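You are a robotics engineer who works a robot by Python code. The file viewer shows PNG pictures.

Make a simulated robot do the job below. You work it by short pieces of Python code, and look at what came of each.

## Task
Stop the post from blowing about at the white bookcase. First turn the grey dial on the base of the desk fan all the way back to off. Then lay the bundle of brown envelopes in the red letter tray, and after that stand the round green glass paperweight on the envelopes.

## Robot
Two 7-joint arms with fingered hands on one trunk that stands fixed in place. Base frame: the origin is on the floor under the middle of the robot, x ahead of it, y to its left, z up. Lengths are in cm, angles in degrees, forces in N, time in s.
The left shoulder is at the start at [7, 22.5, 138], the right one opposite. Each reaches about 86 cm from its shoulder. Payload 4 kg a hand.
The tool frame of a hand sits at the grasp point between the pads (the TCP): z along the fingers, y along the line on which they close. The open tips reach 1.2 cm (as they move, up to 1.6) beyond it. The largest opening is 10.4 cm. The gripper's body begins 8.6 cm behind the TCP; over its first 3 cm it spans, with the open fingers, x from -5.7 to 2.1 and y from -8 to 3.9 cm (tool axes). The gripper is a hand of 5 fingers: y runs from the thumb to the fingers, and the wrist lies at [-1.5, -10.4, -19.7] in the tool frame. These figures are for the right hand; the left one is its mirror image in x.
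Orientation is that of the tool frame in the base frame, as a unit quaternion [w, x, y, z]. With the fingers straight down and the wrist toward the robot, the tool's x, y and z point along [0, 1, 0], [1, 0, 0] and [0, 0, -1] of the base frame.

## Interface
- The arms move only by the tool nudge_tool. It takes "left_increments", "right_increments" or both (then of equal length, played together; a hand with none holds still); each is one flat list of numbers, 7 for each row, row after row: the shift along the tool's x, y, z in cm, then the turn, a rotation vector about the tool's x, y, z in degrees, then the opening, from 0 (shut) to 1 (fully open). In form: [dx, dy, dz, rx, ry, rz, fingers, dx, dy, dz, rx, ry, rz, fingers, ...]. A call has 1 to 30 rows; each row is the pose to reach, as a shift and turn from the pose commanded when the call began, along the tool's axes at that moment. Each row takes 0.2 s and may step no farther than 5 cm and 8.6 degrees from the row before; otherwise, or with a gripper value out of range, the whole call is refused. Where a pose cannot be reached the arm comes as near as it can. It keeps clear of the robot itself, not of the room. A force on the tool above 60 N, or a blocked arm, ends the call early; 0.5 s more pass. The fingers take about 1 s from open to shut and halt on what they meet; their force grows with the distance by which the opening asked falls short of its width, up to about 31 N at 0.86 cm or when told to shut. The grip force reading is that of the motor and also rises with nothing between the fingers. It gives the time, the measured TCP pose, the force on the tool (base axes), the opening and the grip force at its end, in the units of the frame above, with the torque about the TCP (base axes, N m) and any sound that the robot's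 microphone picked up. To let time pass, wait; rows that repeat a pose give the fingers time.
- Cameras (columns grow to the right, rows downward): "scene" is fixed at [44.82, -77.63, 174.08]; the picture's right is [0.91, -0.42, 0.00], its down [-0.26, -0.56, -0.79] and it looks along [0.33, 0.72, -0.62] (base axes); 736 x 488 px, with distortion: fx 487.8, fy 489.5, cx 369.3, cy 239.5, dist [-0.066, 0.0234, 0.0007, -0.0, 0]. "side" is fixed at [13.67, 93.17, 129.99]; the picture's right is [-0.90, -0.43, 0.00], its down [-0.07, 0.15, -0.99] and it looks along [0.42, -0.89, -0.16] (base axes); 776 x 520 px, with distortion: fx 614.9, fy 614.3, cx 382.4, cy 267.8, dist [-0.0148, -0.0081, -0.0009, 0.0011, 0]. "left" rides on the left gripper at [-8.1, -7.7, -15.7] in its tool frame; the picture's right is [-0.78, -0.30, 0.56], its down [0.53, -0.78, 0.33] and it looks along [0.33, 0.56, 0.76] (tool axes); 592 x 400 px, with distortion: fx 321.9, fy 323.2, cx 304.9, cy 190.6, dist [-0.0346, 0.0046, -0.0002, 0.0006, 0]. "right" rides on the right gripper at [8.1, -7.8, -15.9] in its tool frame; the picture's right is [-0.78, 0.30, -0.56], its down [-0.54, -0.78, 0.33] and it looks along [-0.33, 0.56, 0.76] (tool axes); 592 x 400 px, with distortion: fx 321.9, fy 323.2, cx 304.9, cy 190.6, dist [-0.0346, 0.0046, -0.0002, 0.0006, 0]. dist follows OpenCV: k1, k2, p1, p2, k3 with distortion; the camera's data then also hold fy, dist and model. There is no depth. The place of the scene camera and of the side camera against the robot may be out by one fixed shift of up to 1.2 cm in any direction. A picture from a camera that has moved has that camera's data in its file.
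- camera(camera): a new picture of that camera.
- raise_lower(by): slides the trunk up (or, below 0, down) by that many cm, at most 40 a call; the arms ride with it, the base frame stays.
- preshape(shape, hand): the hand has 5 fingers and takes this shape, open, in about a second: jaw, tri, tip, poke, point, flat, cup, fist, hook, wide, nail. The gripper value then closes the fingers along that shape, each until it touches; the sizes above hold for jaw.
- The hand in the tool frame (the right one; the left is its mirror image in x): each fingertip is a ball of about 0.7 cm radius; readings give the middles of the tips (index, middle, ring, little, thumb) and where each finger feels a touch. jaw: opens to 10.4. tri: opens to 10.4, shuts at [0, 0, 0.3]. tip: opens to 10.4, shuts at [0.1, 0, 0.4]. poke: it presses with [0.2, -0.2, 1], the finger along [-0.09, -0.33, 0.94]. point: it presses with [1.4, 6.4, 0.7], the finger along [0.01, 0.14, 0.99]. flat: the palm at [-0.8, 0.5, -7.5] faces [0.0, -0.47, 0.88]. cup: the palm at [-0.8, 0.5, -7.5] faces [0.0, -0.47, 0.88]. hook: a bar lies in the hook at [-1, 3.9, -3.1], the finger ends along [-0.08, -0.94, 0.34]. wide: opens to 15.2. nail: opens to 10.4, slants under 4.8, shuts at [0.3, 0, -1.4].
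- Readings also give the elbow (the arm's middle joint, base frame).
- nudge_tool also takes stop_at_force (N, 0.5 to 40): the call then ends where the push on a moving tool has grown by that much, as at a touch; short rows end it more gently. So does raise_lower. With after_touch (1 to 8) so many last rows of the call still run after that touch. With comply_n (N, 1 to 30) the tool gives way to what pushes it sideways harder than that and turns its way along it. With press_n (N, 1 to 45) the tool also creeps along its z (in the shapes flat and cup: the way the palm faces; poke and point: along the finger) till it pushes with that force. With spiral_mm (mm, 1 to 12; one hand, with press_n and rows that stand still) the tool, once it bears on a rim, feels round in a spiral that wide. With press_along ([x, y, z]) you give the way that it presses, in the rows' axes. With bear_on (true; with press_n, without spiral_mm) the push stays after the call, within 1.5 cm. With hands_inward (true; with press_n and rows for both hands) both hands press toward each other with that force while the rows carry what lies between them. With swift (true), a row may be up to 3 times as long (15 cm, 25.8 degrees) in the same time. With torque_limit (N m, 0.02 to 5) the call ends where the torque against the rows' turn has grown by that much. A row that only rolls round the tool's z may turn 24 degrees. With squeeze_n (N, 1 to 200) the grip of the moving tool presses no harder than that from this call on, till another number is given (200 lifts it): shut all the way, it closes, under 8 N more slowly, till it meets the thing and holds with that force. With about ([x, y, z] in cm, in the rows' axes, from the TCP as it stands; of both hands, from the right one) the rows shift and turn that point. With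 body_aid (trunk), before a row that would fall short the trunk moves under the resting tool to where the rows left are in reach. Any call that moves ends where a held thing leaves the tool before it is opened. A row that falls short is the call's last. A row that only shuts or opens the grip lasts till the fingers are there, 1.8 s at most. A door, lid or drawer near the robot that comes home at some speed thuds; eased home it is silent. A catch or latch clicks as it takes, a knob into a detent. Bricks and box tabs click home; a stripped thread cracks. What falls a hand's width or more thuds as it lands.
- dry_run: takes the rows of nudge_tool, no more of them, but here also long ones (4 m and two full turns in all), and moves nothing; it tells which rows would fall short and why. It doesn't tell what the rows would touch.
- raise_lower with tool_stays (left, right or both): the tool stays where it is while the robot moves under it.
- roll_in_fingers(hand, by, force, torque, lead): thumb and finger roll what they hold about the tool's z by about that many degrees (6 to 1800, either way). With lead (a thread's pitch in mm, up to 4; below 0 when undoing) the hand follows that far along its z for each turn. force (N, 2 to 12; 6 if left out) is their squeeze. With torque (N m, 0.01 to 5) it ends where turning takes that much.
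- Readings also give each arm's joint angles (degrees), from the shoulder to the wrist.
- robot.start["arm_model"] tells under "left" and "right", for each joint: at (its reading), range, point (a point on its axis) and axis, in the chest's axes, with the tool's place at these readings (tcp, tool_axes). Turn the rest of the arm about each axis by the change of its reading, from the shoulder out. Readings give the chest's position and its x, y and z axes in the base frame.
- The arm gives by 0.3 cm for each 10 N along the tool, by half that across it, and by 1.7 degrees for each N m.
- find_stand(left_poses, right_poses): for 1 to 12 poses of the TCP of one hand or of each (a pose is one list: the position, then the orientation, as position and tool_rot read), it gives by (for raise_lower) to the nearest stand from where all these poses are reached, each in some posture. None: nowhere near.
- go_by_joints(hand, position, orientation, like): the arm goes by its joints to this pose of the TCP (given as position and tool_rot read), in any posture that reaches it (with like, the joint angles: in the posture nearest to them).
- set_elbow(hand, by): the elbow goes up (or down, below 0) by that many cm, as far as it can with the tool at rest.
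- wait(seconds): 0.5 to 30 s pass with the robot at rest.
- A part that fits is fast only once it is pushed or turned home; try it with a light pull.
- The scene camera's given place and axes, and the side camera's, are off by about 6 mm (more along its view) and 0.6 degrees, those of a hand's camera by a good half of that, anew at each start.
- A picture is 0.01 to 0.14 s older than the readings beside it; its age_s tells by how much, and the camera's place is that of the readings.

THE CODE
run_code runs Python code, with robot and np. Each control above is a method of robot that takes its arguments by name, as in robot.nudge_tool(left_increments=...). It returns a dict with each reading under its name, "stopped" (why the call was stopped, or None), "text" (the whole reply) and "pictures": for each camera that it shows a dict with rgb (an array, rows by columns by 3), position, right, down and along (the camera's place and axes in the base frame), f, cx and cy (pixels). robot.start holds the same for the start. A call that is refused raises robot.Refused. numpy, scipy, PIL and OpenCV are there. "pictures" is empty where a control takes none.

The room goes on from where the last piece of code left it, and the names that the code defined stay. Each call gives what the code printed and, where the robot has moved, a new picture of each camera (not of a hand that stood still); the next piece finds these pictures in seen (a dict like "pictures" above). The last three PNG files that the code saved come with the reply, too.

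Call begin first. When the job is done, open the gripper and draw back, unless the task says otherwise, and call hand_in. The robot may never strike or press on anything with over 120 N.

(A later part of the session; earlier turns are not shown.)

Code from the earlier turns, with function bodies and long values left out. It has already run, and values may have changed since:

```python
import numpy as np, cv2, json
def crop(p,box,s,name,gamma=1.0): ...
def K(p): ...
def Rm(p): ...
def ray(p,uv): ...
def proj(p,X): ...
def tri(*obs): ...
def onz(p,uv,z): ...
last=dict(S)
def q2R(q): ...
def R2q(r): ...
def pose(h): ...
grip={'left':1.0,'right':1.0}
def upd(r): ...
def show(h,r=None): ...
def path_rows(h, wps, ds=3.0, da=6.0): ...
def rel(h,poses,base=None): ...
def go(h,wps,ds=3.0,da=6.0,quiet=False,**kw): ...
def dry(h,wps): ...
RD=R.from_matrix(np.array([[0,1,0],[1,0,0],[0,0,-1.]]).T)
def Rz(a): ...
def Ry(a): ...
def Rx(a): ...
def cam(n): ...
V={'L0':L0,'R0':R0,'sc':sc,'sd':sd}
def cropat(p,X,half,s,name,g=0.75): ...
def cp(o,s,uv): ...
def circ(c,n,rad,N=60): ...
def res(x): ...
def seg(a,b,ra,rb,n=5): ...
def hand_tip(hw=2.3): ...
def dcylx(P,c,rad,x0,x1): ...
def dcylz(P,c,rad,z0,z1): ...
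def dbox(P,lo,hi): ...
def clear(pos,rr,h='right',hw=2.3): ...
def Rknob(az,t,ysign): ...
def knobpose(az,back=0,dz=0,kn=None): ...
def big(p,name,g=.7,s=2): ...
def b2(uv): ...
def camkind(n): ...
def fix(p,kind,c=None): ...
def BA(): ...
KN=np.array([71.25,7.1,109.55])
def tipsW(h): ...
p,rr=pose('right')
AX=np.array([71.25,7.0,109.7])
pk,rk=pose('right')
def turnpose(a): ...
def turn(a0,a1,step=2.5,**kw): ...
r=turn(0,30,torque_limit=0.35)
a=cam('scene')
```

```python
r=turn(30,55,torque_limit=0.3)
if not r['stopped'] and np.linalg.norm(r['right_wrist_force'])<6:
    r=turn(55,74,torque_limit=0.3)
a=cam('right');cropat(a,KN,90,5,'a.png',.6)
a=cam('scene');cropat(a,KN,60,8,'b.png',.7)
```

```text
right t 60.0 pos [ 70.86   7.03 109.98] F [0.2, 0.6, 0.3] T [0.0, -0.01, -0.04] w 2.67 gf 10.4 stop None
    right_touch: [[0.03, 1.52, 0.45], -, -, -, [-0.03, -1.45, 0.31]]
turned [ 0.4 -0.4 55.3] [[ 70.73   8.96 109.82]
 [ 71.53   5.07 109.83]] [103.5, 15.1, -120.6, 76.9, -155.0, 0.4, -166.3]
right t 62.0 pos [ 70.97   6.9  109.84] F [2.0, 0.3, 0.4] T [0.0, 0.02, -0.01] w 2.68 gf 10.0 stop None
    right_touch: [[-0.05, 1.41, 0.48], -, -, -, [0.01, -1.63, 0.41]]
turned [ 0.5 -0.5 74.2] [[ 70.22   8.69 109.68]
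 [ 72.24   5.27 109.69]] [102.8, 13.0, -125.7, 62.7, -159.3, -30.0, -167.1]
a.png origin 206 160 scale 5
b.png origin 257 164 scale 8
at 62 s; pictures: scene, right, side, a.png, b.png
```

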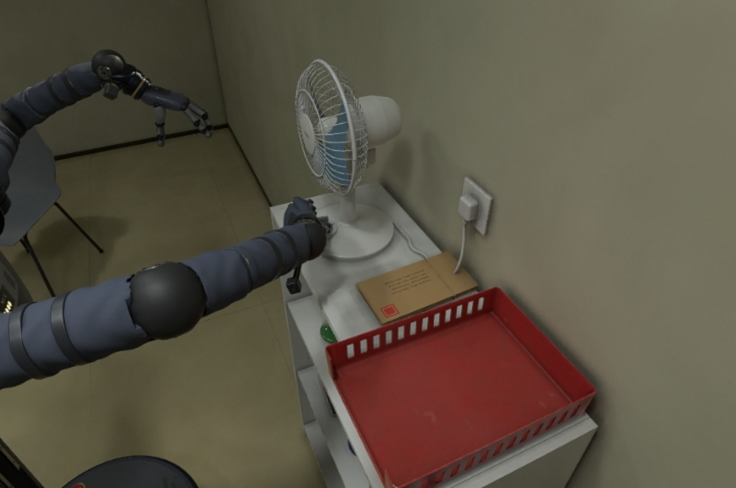

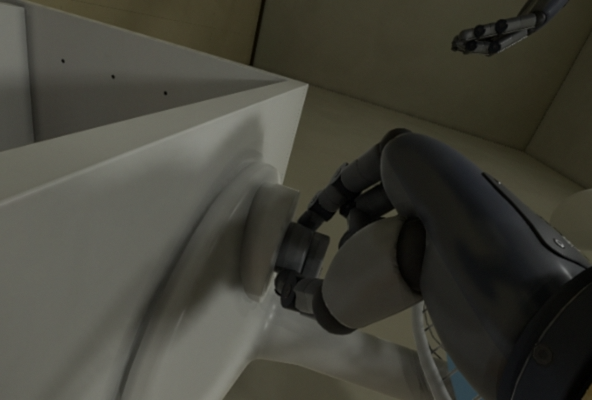

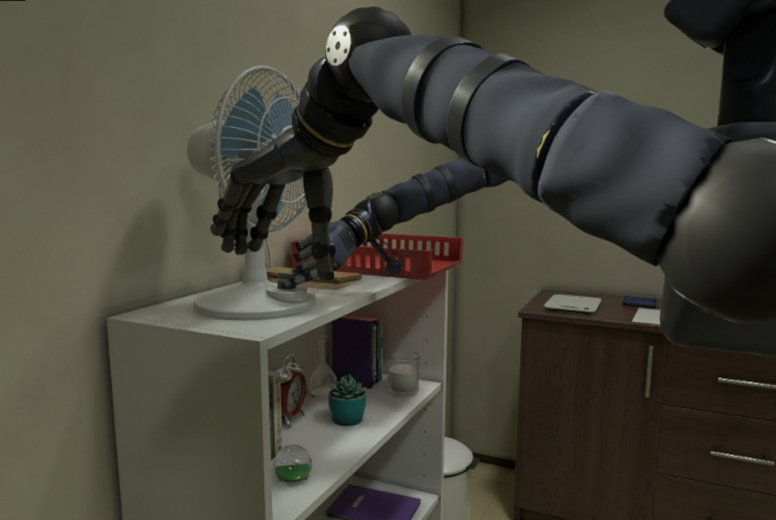

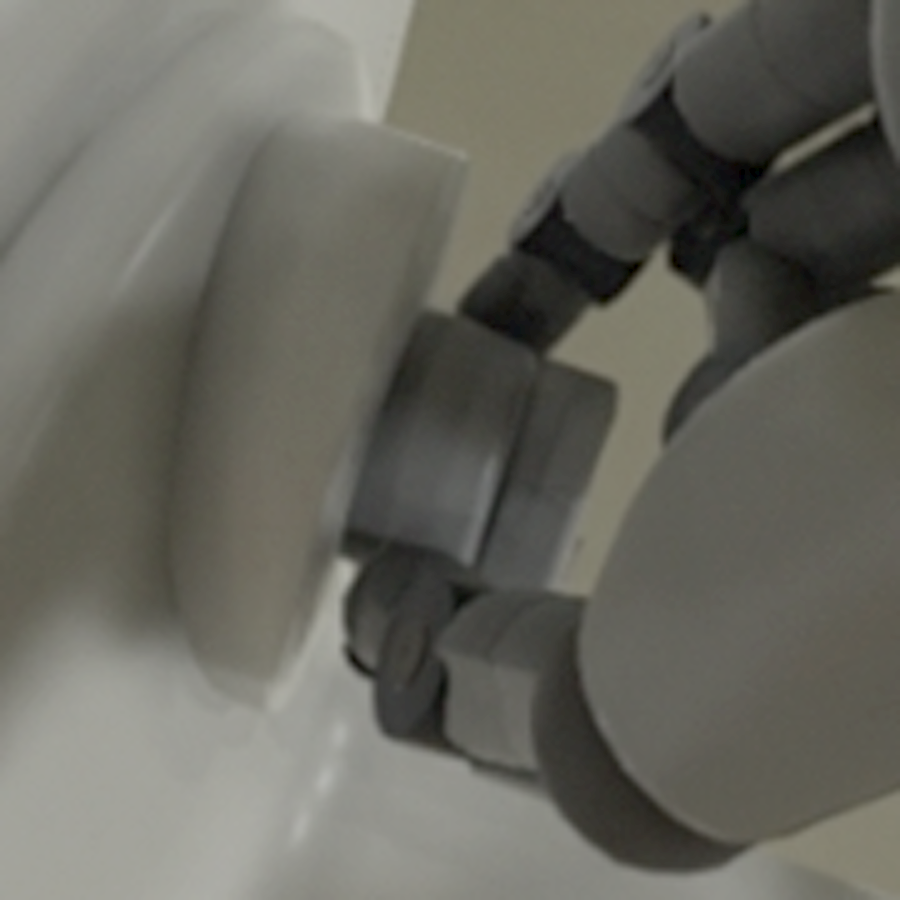

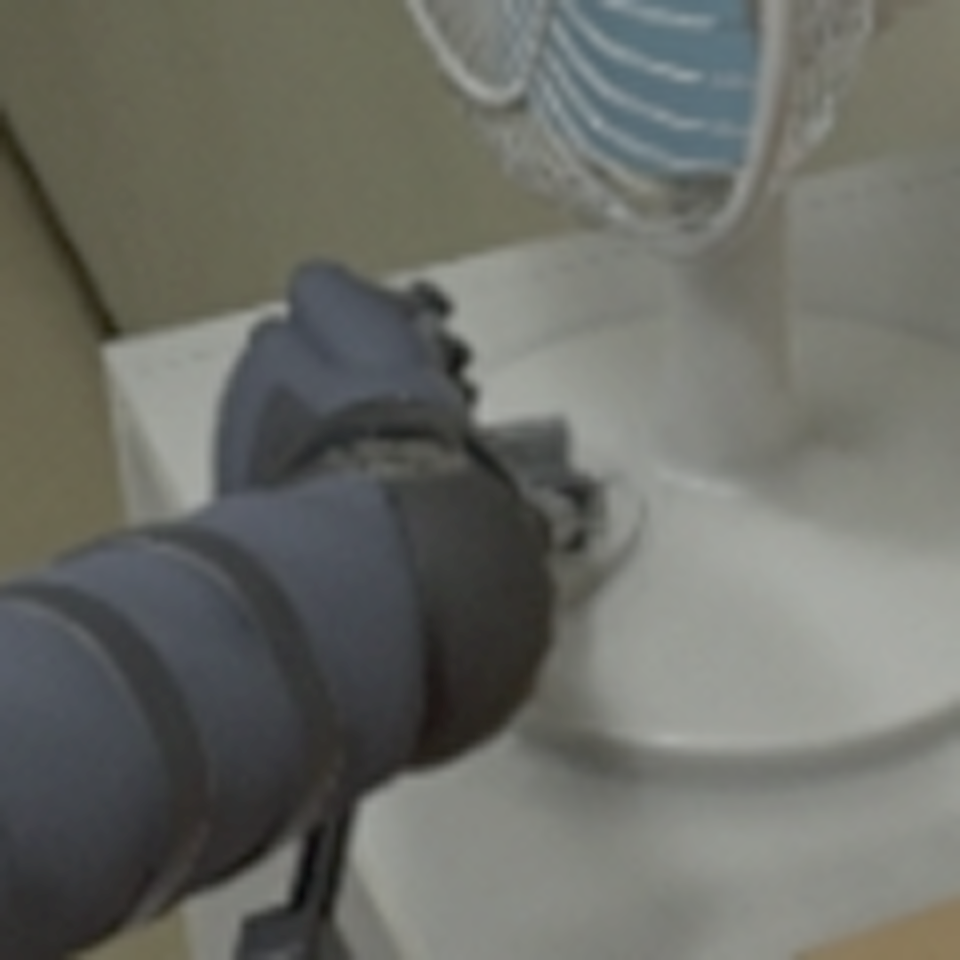

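```python
acur=74
for a1 in (79,83,86,89):
    r=turn(acur,a1,step=1.2,torque_limit=0.2); acur=a1
    w=upd(robot.wait(seconds=0.5)); print('   wait',w['right_mean force'],w['right_ft_torque'],[l for l in w['text'].split('\n') if 'heard' in l])
    if r['stopped'] or w['right_ft_torque'][2]<-0.12: break
a=cam('right');cropat(a,KN,90,5,'a.png',.6)
a=cam('scene');cropat(a,KN,60,8,'b.png',.7)
```

```text
right t 65.7 pos [ 70.97   6.87 109.86] F [0.8, 1.0, 0.7] T [0.04, -0.04, 0.03] w 2.71 gf 9.9 stop None
    right_touch: [[0.05, 1.4, 0.39], -, -, -, [-0.01, -1.52, 0.29]]
    heard: click
turned [ 0.2 -0.5 79.1] [[ 70.08   8.59 109.69]
 [ 72.38   5.35 109.72]] [101.6, 11.6, -126.2, 57.3, -160.7, -38.1, -167.3]
   wait [1.26, 0.02, 0.62] [-0.03, -0.02, 0.02] []
right t 67.2 pos [ 70.99   6.89 109.87] F [1.8, 1.7, 0.7] T [0.01, -0.03, -0.09] w 2.74 gf 10.0 stop None
    right_touch: [[0.05, 1.51, 0.25], -, -, -, [0.01, -1.52, 0.27]]
turned [ 0.3 -0.6 82.6] [[ 69.99   8.55 109.7 ]
 [ 72.49   5.46 109.73]] [100.5, 10.2, -126.5, 52.2, -161.8, -44.7, -167.4]
   wait [0.69, 0.03, 1.15] [-0.03, -0.03, -0.14] []
a.png origin 205 160 scale 5
b.png origin 257 164 scale 8
at 68 s; pictures: scene, right, side, a.png, b.png
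```

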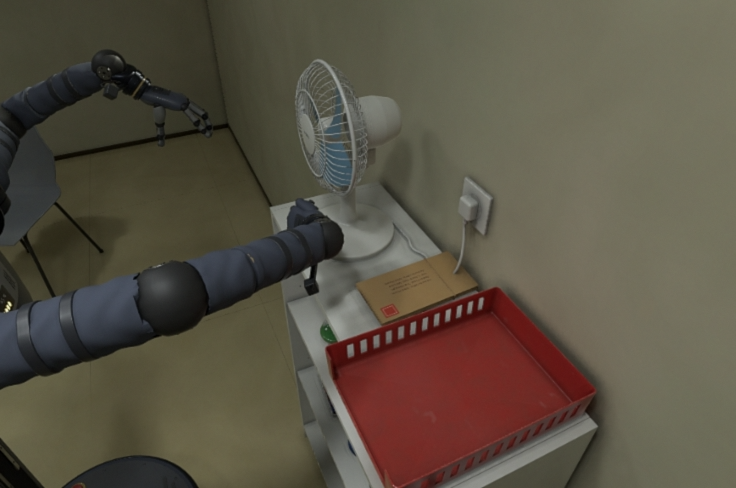

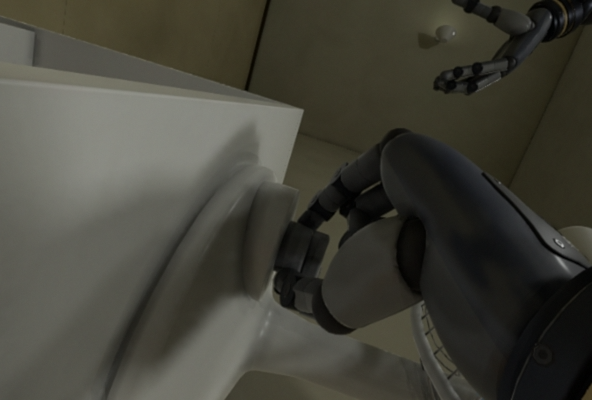

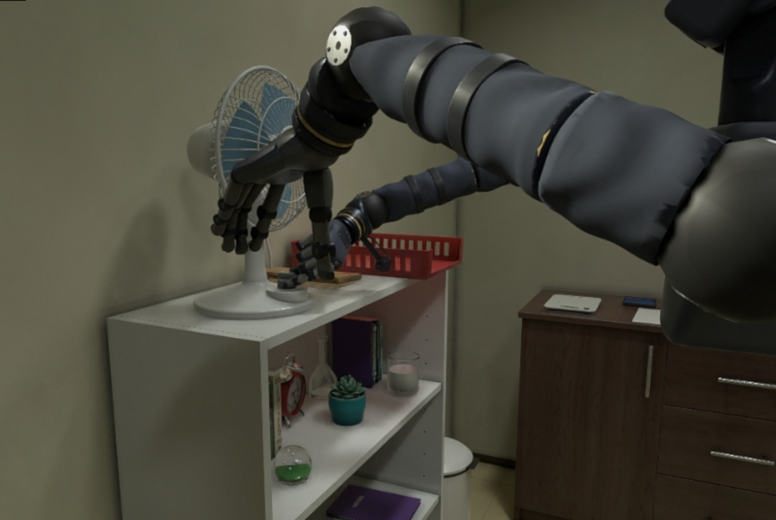

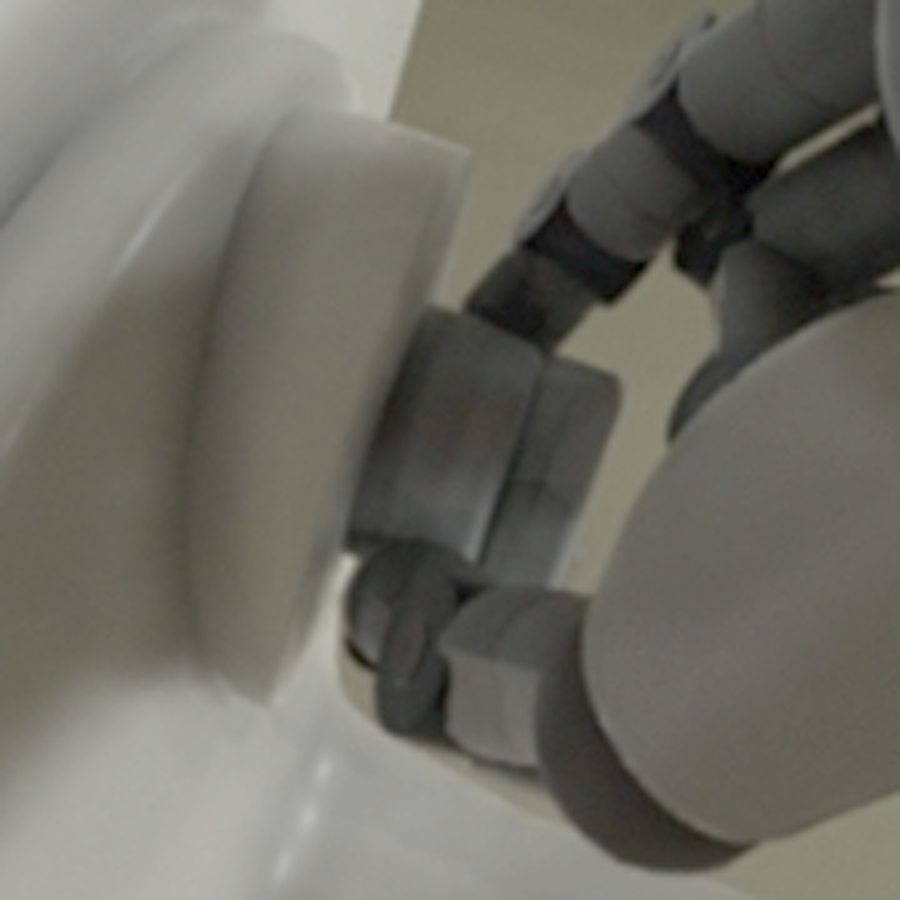

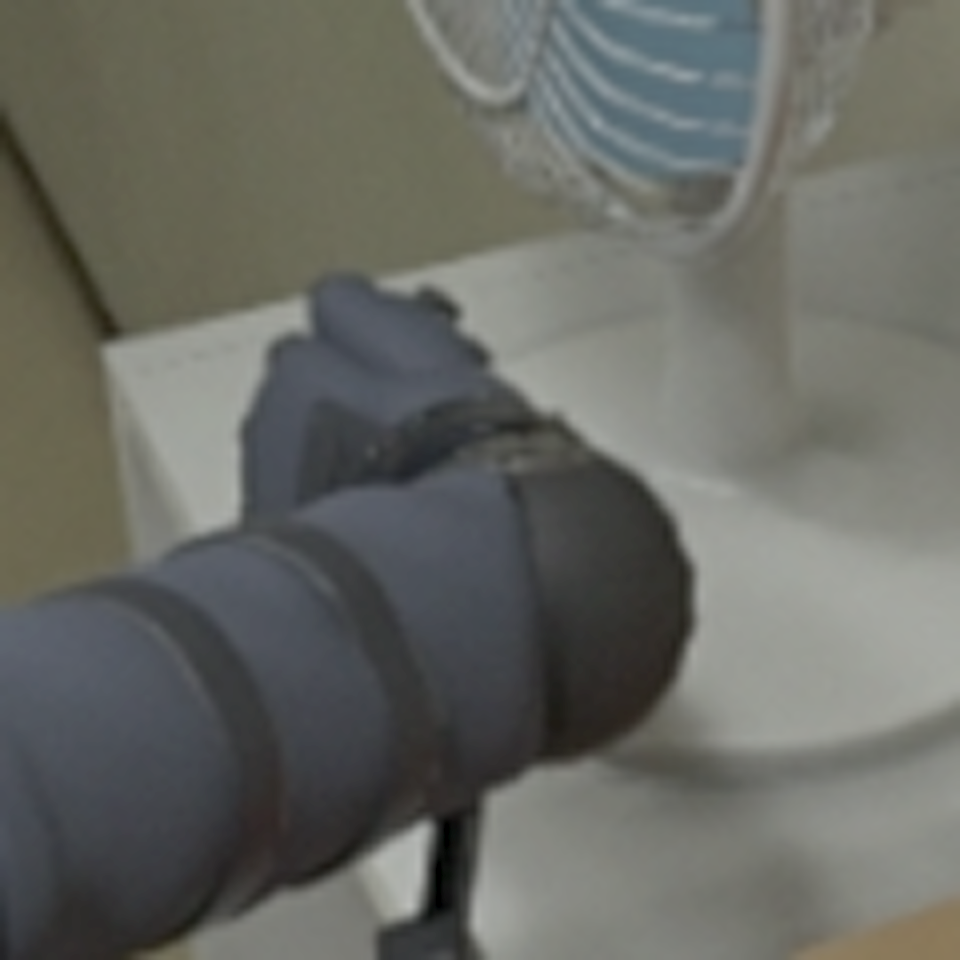

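```python
r=upd(robot.nudge_tool(right_increments=sum([[0,0,0,0,0,0,g] for g in (.3,.4,.5,.55,.55,.55)],[])));grip['right']=.55;show('right',r)
p,rr=pose('right')
go('right',[(p-rr.apply([0,0,5])+[0,0,.5],rr,.55)],ds=1,stop_at_force=4)
go('right',[knobpose(25,14)+(.55,),([52,-12,122],Rz(15)*Ry(-15)*RD,.55)])
a=cam('right');V['R5']=a;cropat(a,KN,60,8,'a.png',.7)
a=cam('scene');cropat(a,KN,60,8,'b.png',.7)
```

```text
right t 70.3 pos [ 70.98   6.91 109.85] F [0.2, 0.5, 0.0] T [-0.01, -0.02, -0.02] w 5.77 gf 0.0 stop None
right t 72.8 pos [ 67.42   4.01 112.71] F [0.6, 1.2, 0.5] T [-0.01, -0.03, -0.01] w 5.81 gf 0.0 stop None
   err [-0.24 -0.02 -0.03] 0.0 J [107.2, 18.7, -126.8, 67.6, -162.3, -40.4, -167.8] elbow [37.42, -31.62, 133.67]
right t 77.5 pos [ 52.22 -12.18 122.12] F [0.1, -0.9, 0.2] T [-0.01, -0.01, 0.02] w 5.81 gf 0.0 stop None
   err [ 0.22 -0.18  0.12] 0.3 J [129.4, 48.7, -109.0, 123.4, -110.3, 60.0, -110.5] elbow [25.0, -45.9, 139.07]
a.png origin 120 28 scale 8
b.png origin 257 164 scale 8
at 77 s; pictures: scene, right, side, a.png, b.png
```

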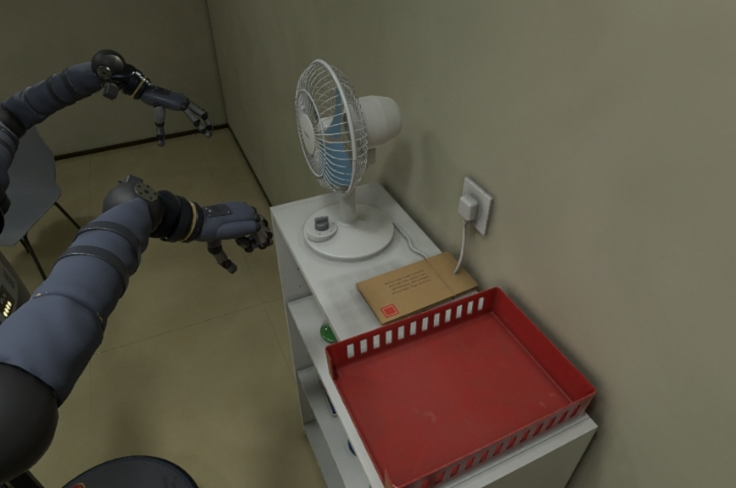

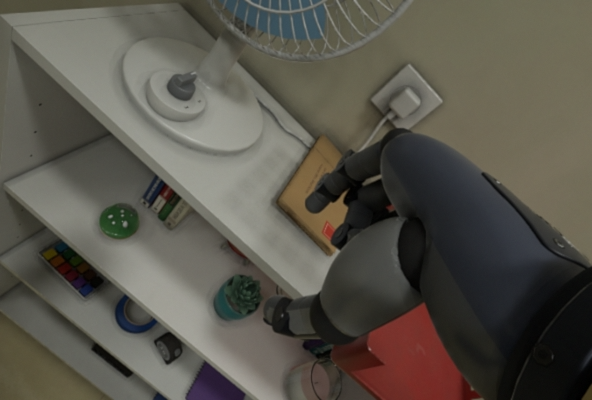

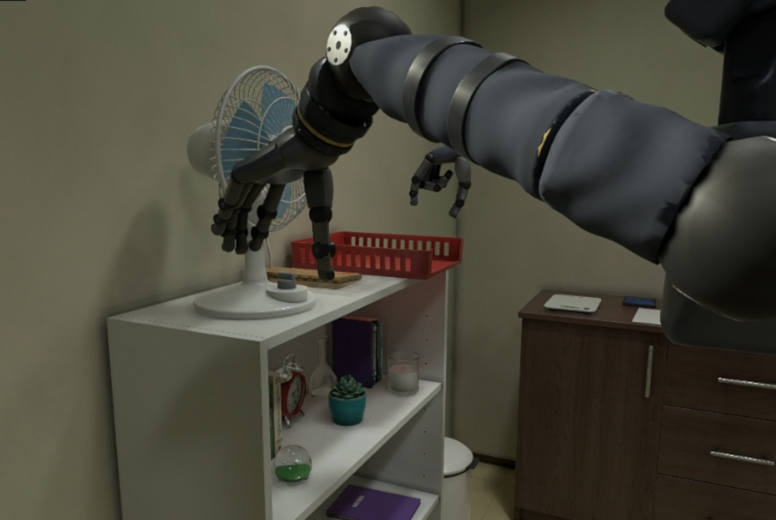

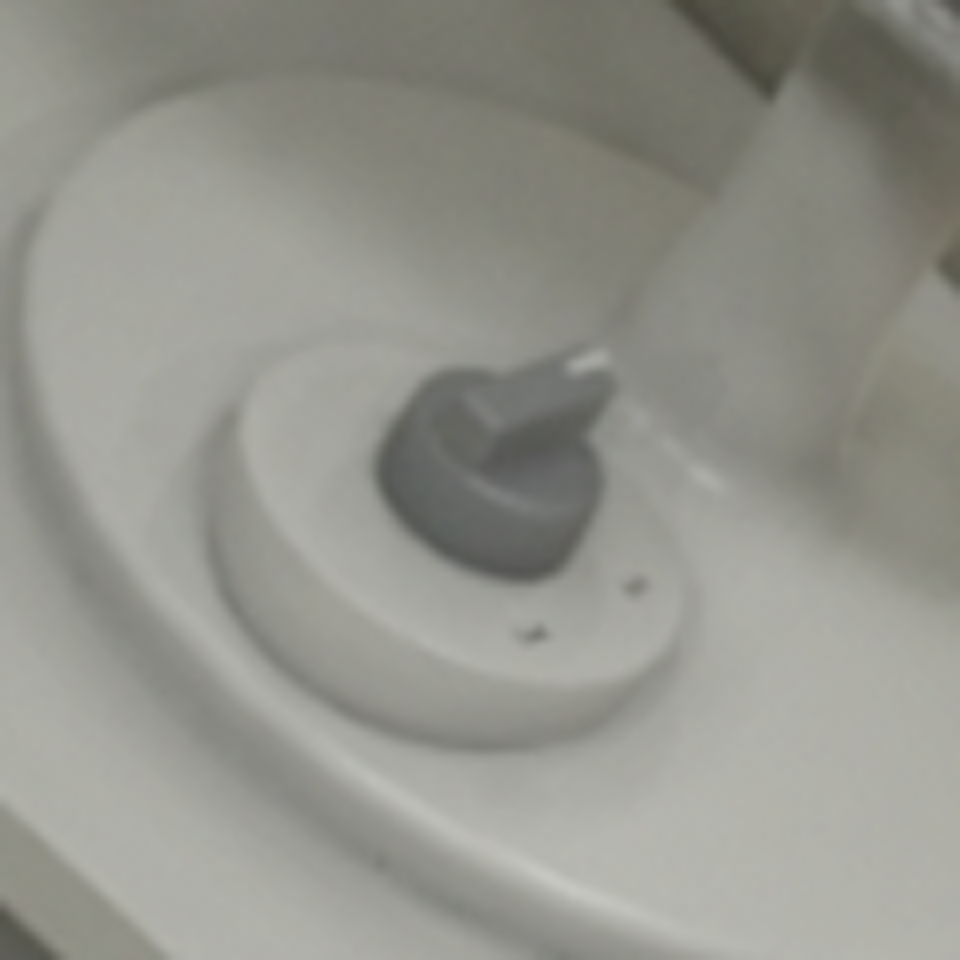

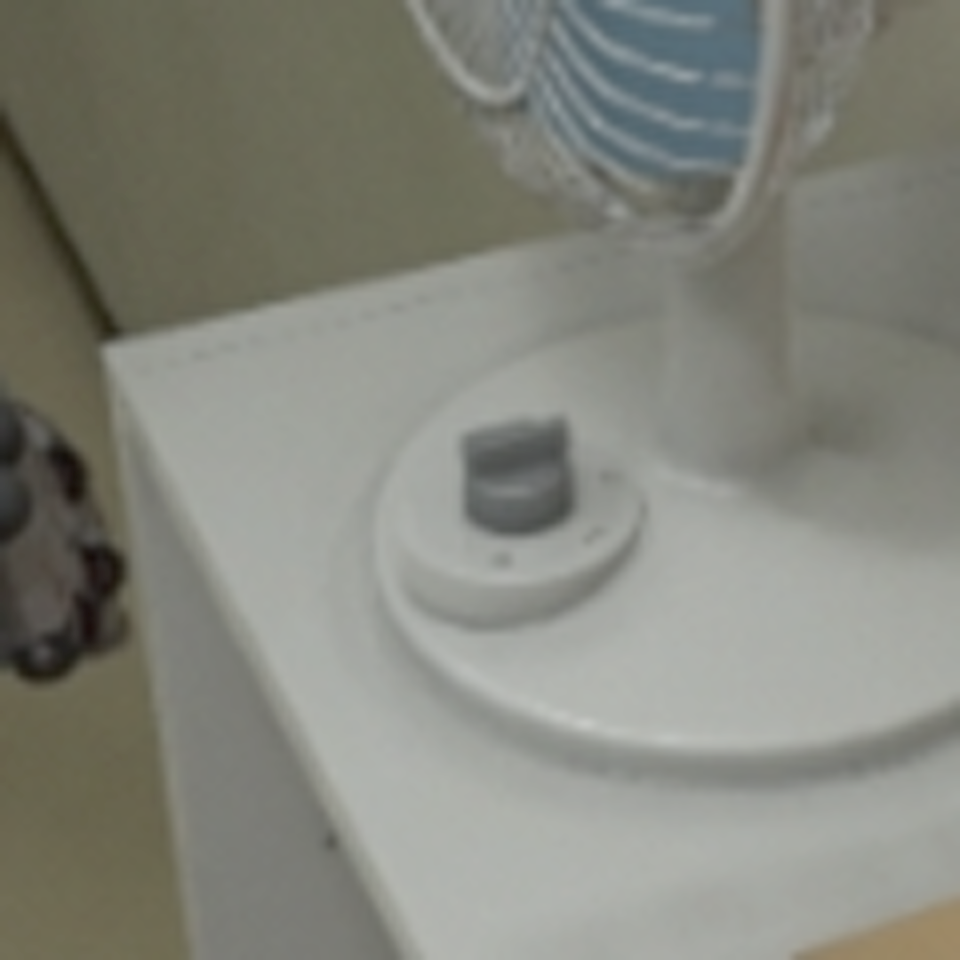

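```python
go('left',[([48,25,130],RD,1),([55,17,132],RD,1)])
a=cam('left');V['L5']=a;cropat(a,KN,50,9,'a.png',.7)
go('left',[([48,22,134],RD,1)])
go('right',[([58,-24,124],RD,.55),([68,-29,120],RD,.55)])
V['R6']=cam('right'); crop(V['R6'],(20,0,320,220),4,'b.png',.75)
a=cam('side');V['sd2']=a; crop(a,(250,240,390,310),8,'c.png',.75)
```

```text
left t 80.2 pos [ 55.03  16.79 131.88] F [-0.2, -0.4, 0.4] T [-0.02, 0.0, 0.0] w 10.37 gf 0.0 stop None
   err [ 0.03 -0.21 -0.12] 0.6 J [111.1, 39.0, -70.7, 95.8, -101.7, 99.8, -126.9] elbow [31.83, 41.65, 135.5]
a.png origin 373 88 scale 9
left t 82.0 pos [ 47.89  22.06 134.  ] F [0.2, -0.3, -0.2] T [-0.01, 0.0, 0.02] w 10.37 gf 0.0 stop None
   err [-0.11  0.06  0.  ] 0.2 J [117.4, 50.7, -69.9, 106.4, -92.2, 103.7, -125.5] elbow [26.35, 47.03, 136.53]
right t 84.4 pos [ 67.87 -28.81 120.15] F [-0.2, -0.9, -0.2] T [-0.01, 0.01, -0.04] w 5.81 gf 0.0 stop None
   err [-0.13  0.19  0.15] 0.1 J [118.0, 43.3, -110.5, 75.2, -89.7, 62.6, -146.8] elbow [29.46, -43.96, 136.61]
at 84 s; pictures: scene, right, left, side, a.png, b.png, c.png
```

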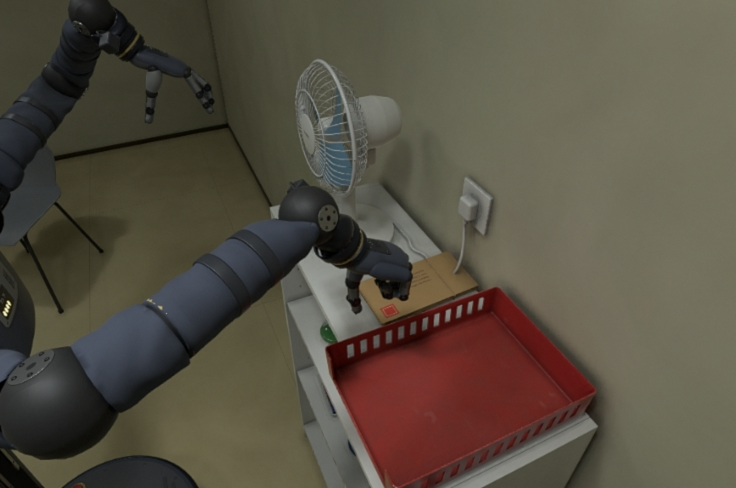

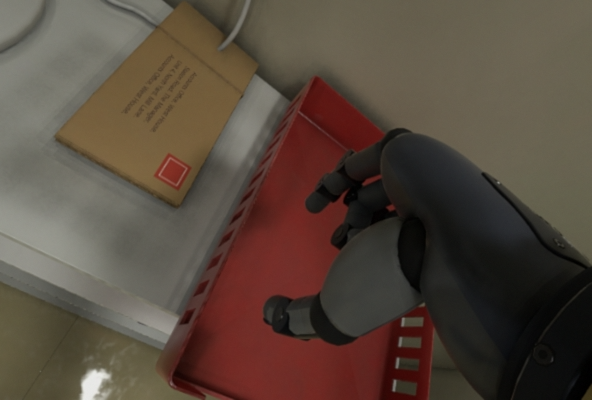

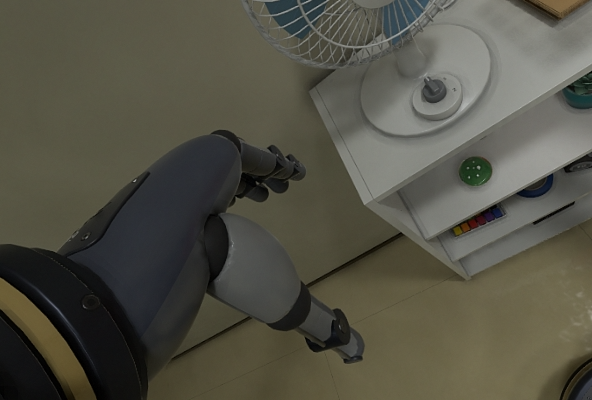

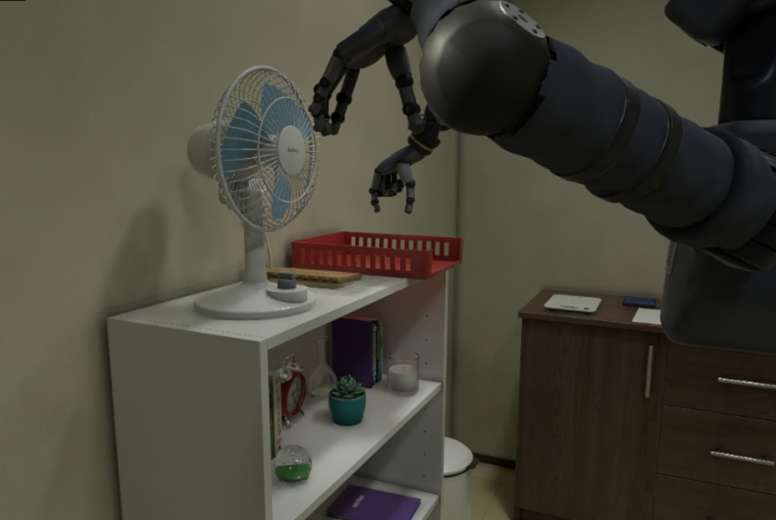

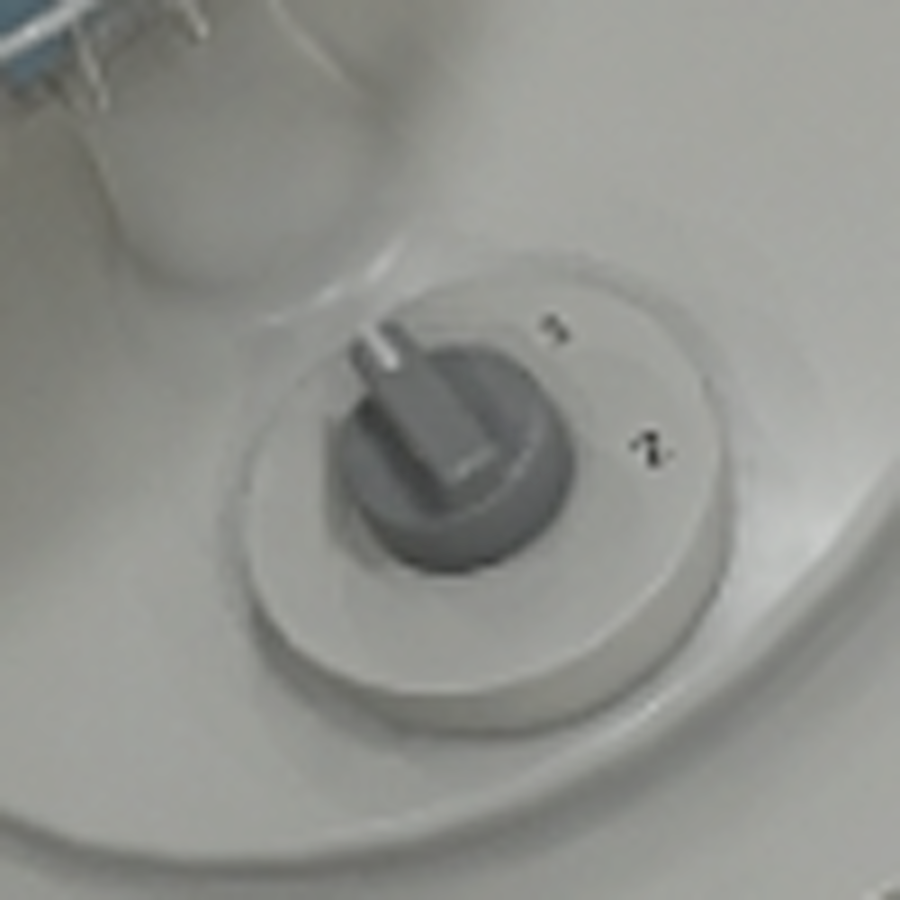

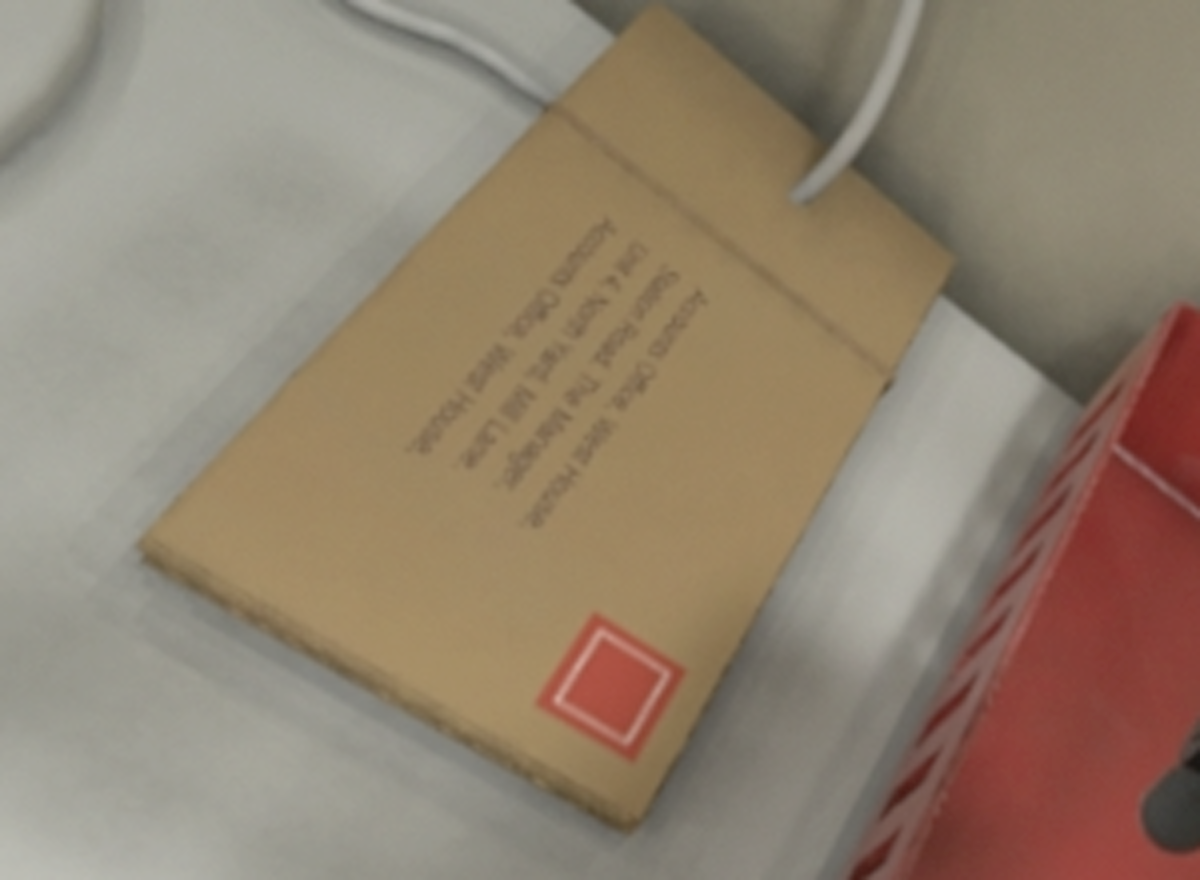

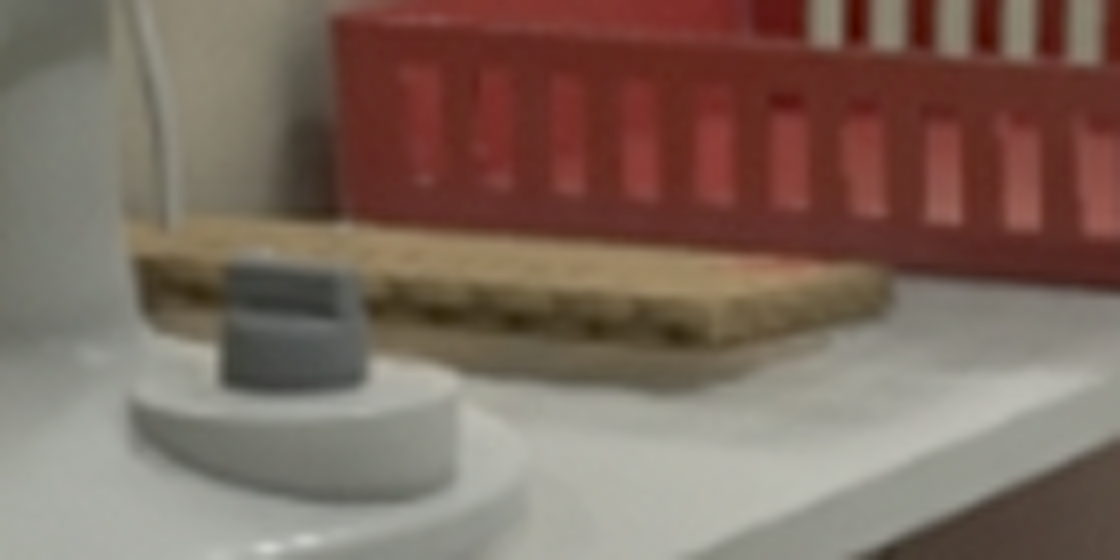

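```python
V['sc2']=seen['scene']
go('right',[([66,-22,116],Rz(10)*Ry(-25)*RD,.55)])
V['R7']=cam('right')
go('right',[([62,-16,114],Rz(-5)*Ry(-40)*RD,.55)])
V['R8']=cam('right')
big(V['R7'],'a.png');big(V['R8'],'b.png')
crop(V['R5'],(240,60,440,280),4,'c.png',.7)
```

```text
right t 85.9 pos [ 66.17 -22.13 115.87] F [0.6, -0.1, 0.0] T [0.01, 0.04, -0.01] w 5.81 gf 0.1 stop None
   err [ 0.17 -0.13 -0.13] 0.2 J [112.8, 53.8, -112.6, 104.7, -132.8, 41.4, -113.4] elbow [26.31, -48.41, 132.91]
right t 87.9 pos [ 61.91 -16.   113.9 ] F [1.0, -0.4, 0.1] T [0.02, -0.03, 0.04] w 5.81 gf 0.1 stop None
   err [-0.09  0.   -0.1 ] 0.0 J [122.6, 34.5, -134.6, 121.3, -163.0, 72.4, -58.7] elbow [31.23, -39.98, 139.16]
at 88 s; pictures: scene, right, side, a.png, b.png, c.png
```

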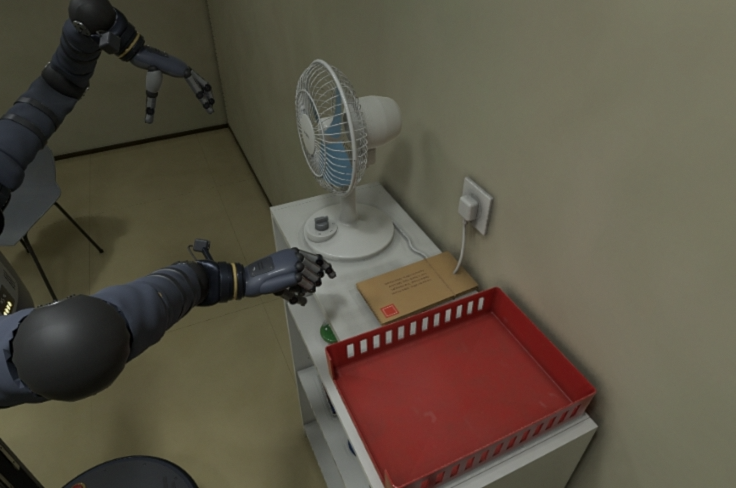

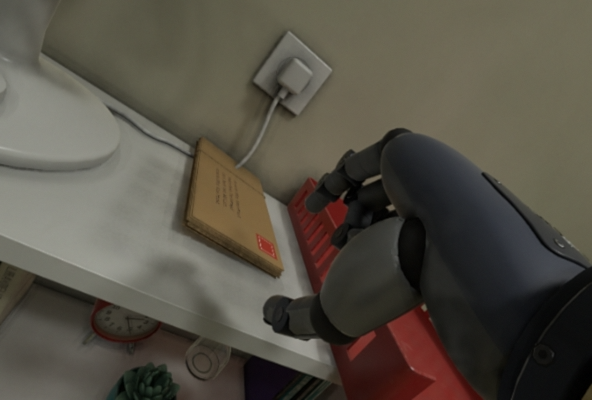

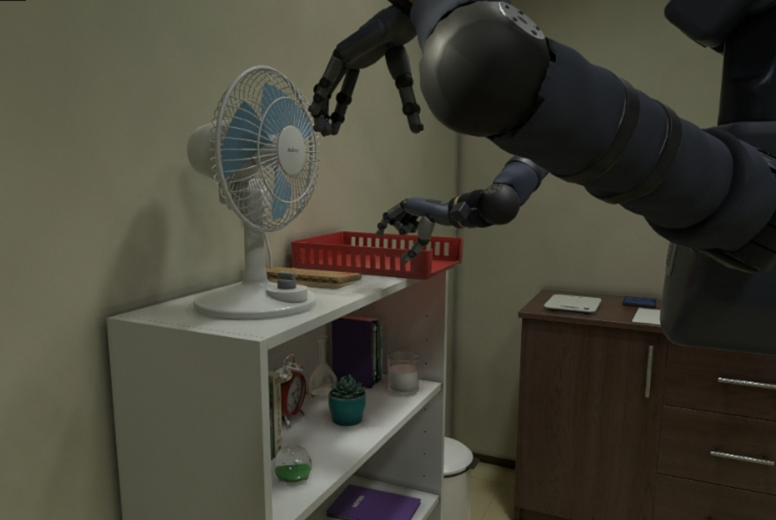

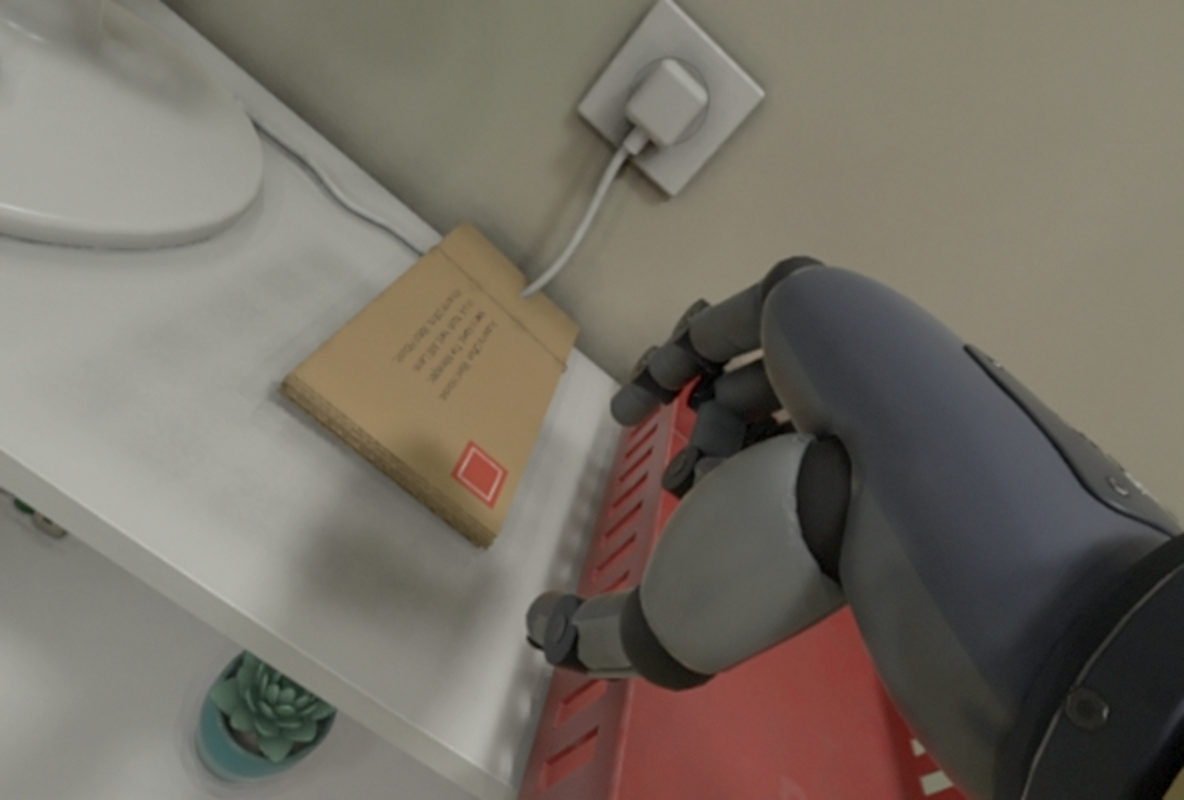

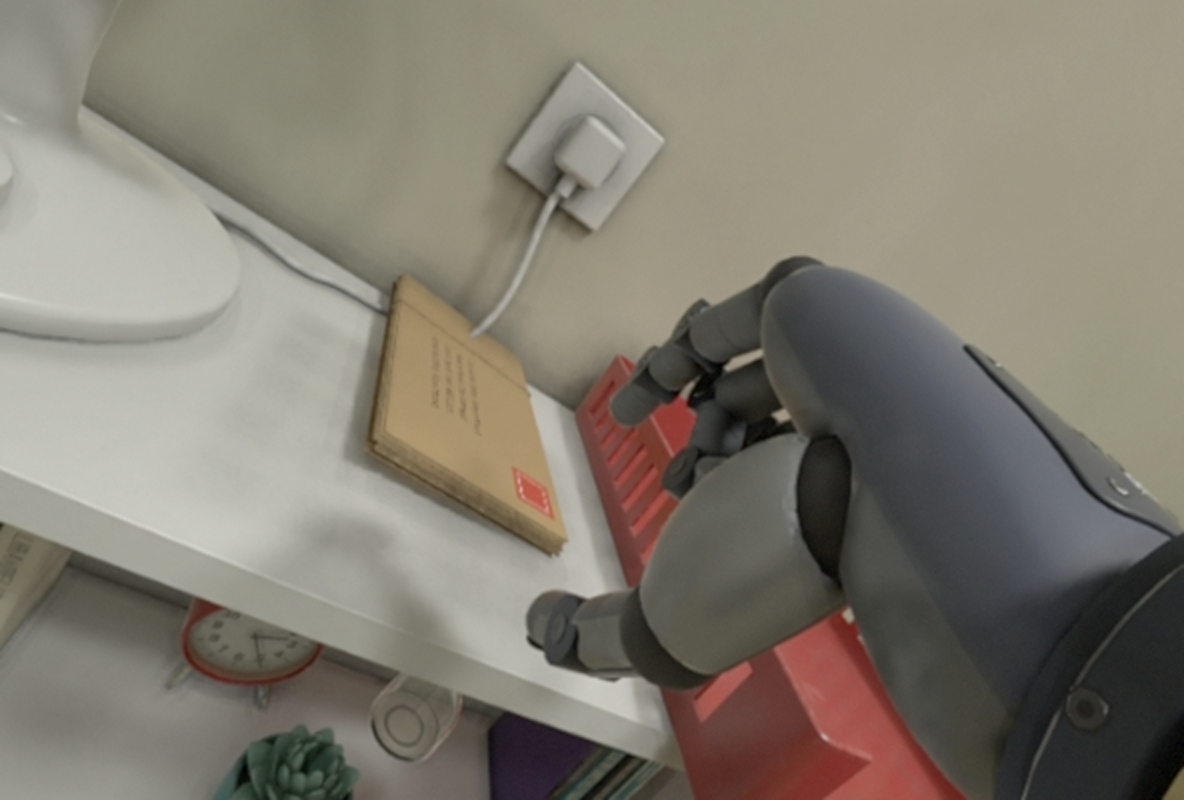

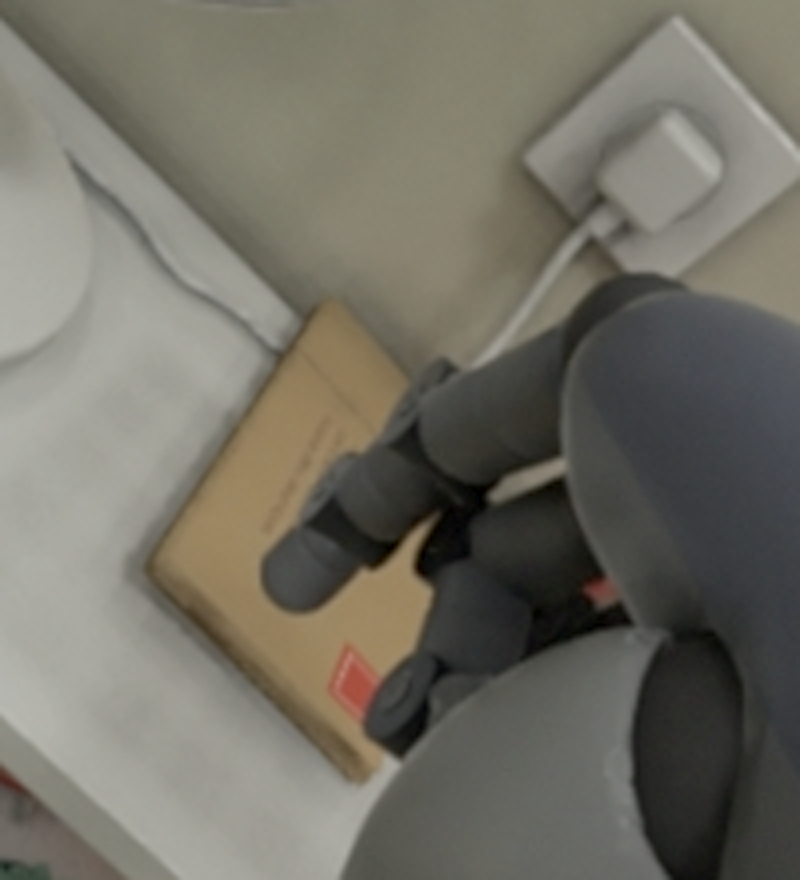

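```python
def F(v): return fix(V[v],camkind(v))
def T3(**ob):
    return tri(*[(F(v),u) for v,u in ob.items()])
c6=lambda uv:cp((20,0),4,uv)
print('FL top',T3(R6=c6((139,543)),R7=b2((283,381)),R8=b2((376,436))))
print('FR top',T3(R6=c6((638,820)),R7=b2((498,533)),R8=b2((566,538))))
print('FR bot',T3(R6=c6((626,834)),R7=b2((484,549)),R8=b2((555,555))))
print('FL bot',T3(R6=c6((143,560)),R7=b2((279,393)),R8=b2((369,451))))
print('BL top',T3(R6=c6((657,3)),R7=b2((466,223)),R8=b2((406,275)),sc2=cp((260,170),4,(748,326))))
print('BR top',T3(R6=c6((955,260)),R7=b2((579,329)),R8=b2((521,362)),sc2=cp((260,170),4,(872,462))))
print('cord in',T3(R6=c6((797,198)),R7=b2((524,294)),R8=b2((474,334)),sc2=cp((260,170),4,(778,411))))
print('band R',T3(R6=c6((890,375)),R7=b2((565,367)),R8=b2((528,388))))
print('band L',T3(R6=c6((553,107)),R7=b2((441,247)),R8=b2((397,296))))
print('plate corner',T3(R7=b2((764,94)),R8=b2((664,141)),R5=cp((240,60),4,(806,160))),T3(R7=b2((579,109)),R8=b2((506,163)),R5=cp((240,60),4,(525,158))))
print('cord bend',T3(R7=b2((350,203)),R8=b2((300,267)),R5=cp((240,60),4,(185,275))))
print('cord near env',onz(F('R6'),c6((548,100)),105.1),onz(F('R7'),b2((425,252)),105.1),onz(F('R8'),b2((385,307)),105.1))
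print('stamp',T3(R6=c6((597,613)),R7=b2((471,441)),R8=b2((512,466))),T3(R6=c6((635,760)),R7=b2((492,508)),R8=b2((554,518))))
crop(V['R8'],(170,120,300,290),6,'a.png',.7)
```

```text
FL top (array([ 71.46, -11.28, 106.94]), [0.04, 0.08, 0.05])
FR top (array([ 72.19, -22.22, 106.44]), [0.18, 0.08, 0.13])
FR bot (array([ 72.11, -22.28, 105.32]), [0.09, 0.02, 0.07])
FL bot (array([ 71.48, -11.37, 106.21]), [0.05, 0.04, 0.05])
BL top (array([ 93.06, -10.41, 107.38]), [0.18, 0.05, 0.07, 0.1])
BR top (array([ 93.72, -21.23, 106.4 ]), [0.13, 0.11, 0.18, 0.04])
cord in (array([ 91.07, -16.49, 106.96]), [0.06, 0.08, 0.03, 0.04])
band R (array([ 88.11, -21.43, 106.49]), [0.13, 0.14, 0.25])
band L (array([ 87.78, -10.52, 107.33]), [0.16, 0.25, 0.24])
plate corner (array([ 94.86, -19.76, 126.09]), [0.04, 0.21, 0.25]) (array([ 94.87, -11.71, 117.83]), [0.08, 0.13, 0.08])
cord bend (array([ 88.61,  -4.62, 105.34]), [0.06, 0.04, 0.1])
cord near env [ 89.81  -9.58 105.1 ] [ 90.25  -9.73 105.1 ] [ 91.19 -10.36 105.1 ]
stamp (array([ 75.95, -18.95, 106.63]), [0.05, 0.01, 0.04]) (array([ 73.31, -21.48, 106.49]), [0.09, 0.05, 0.05])
at 88 s; pictures: a.png
```

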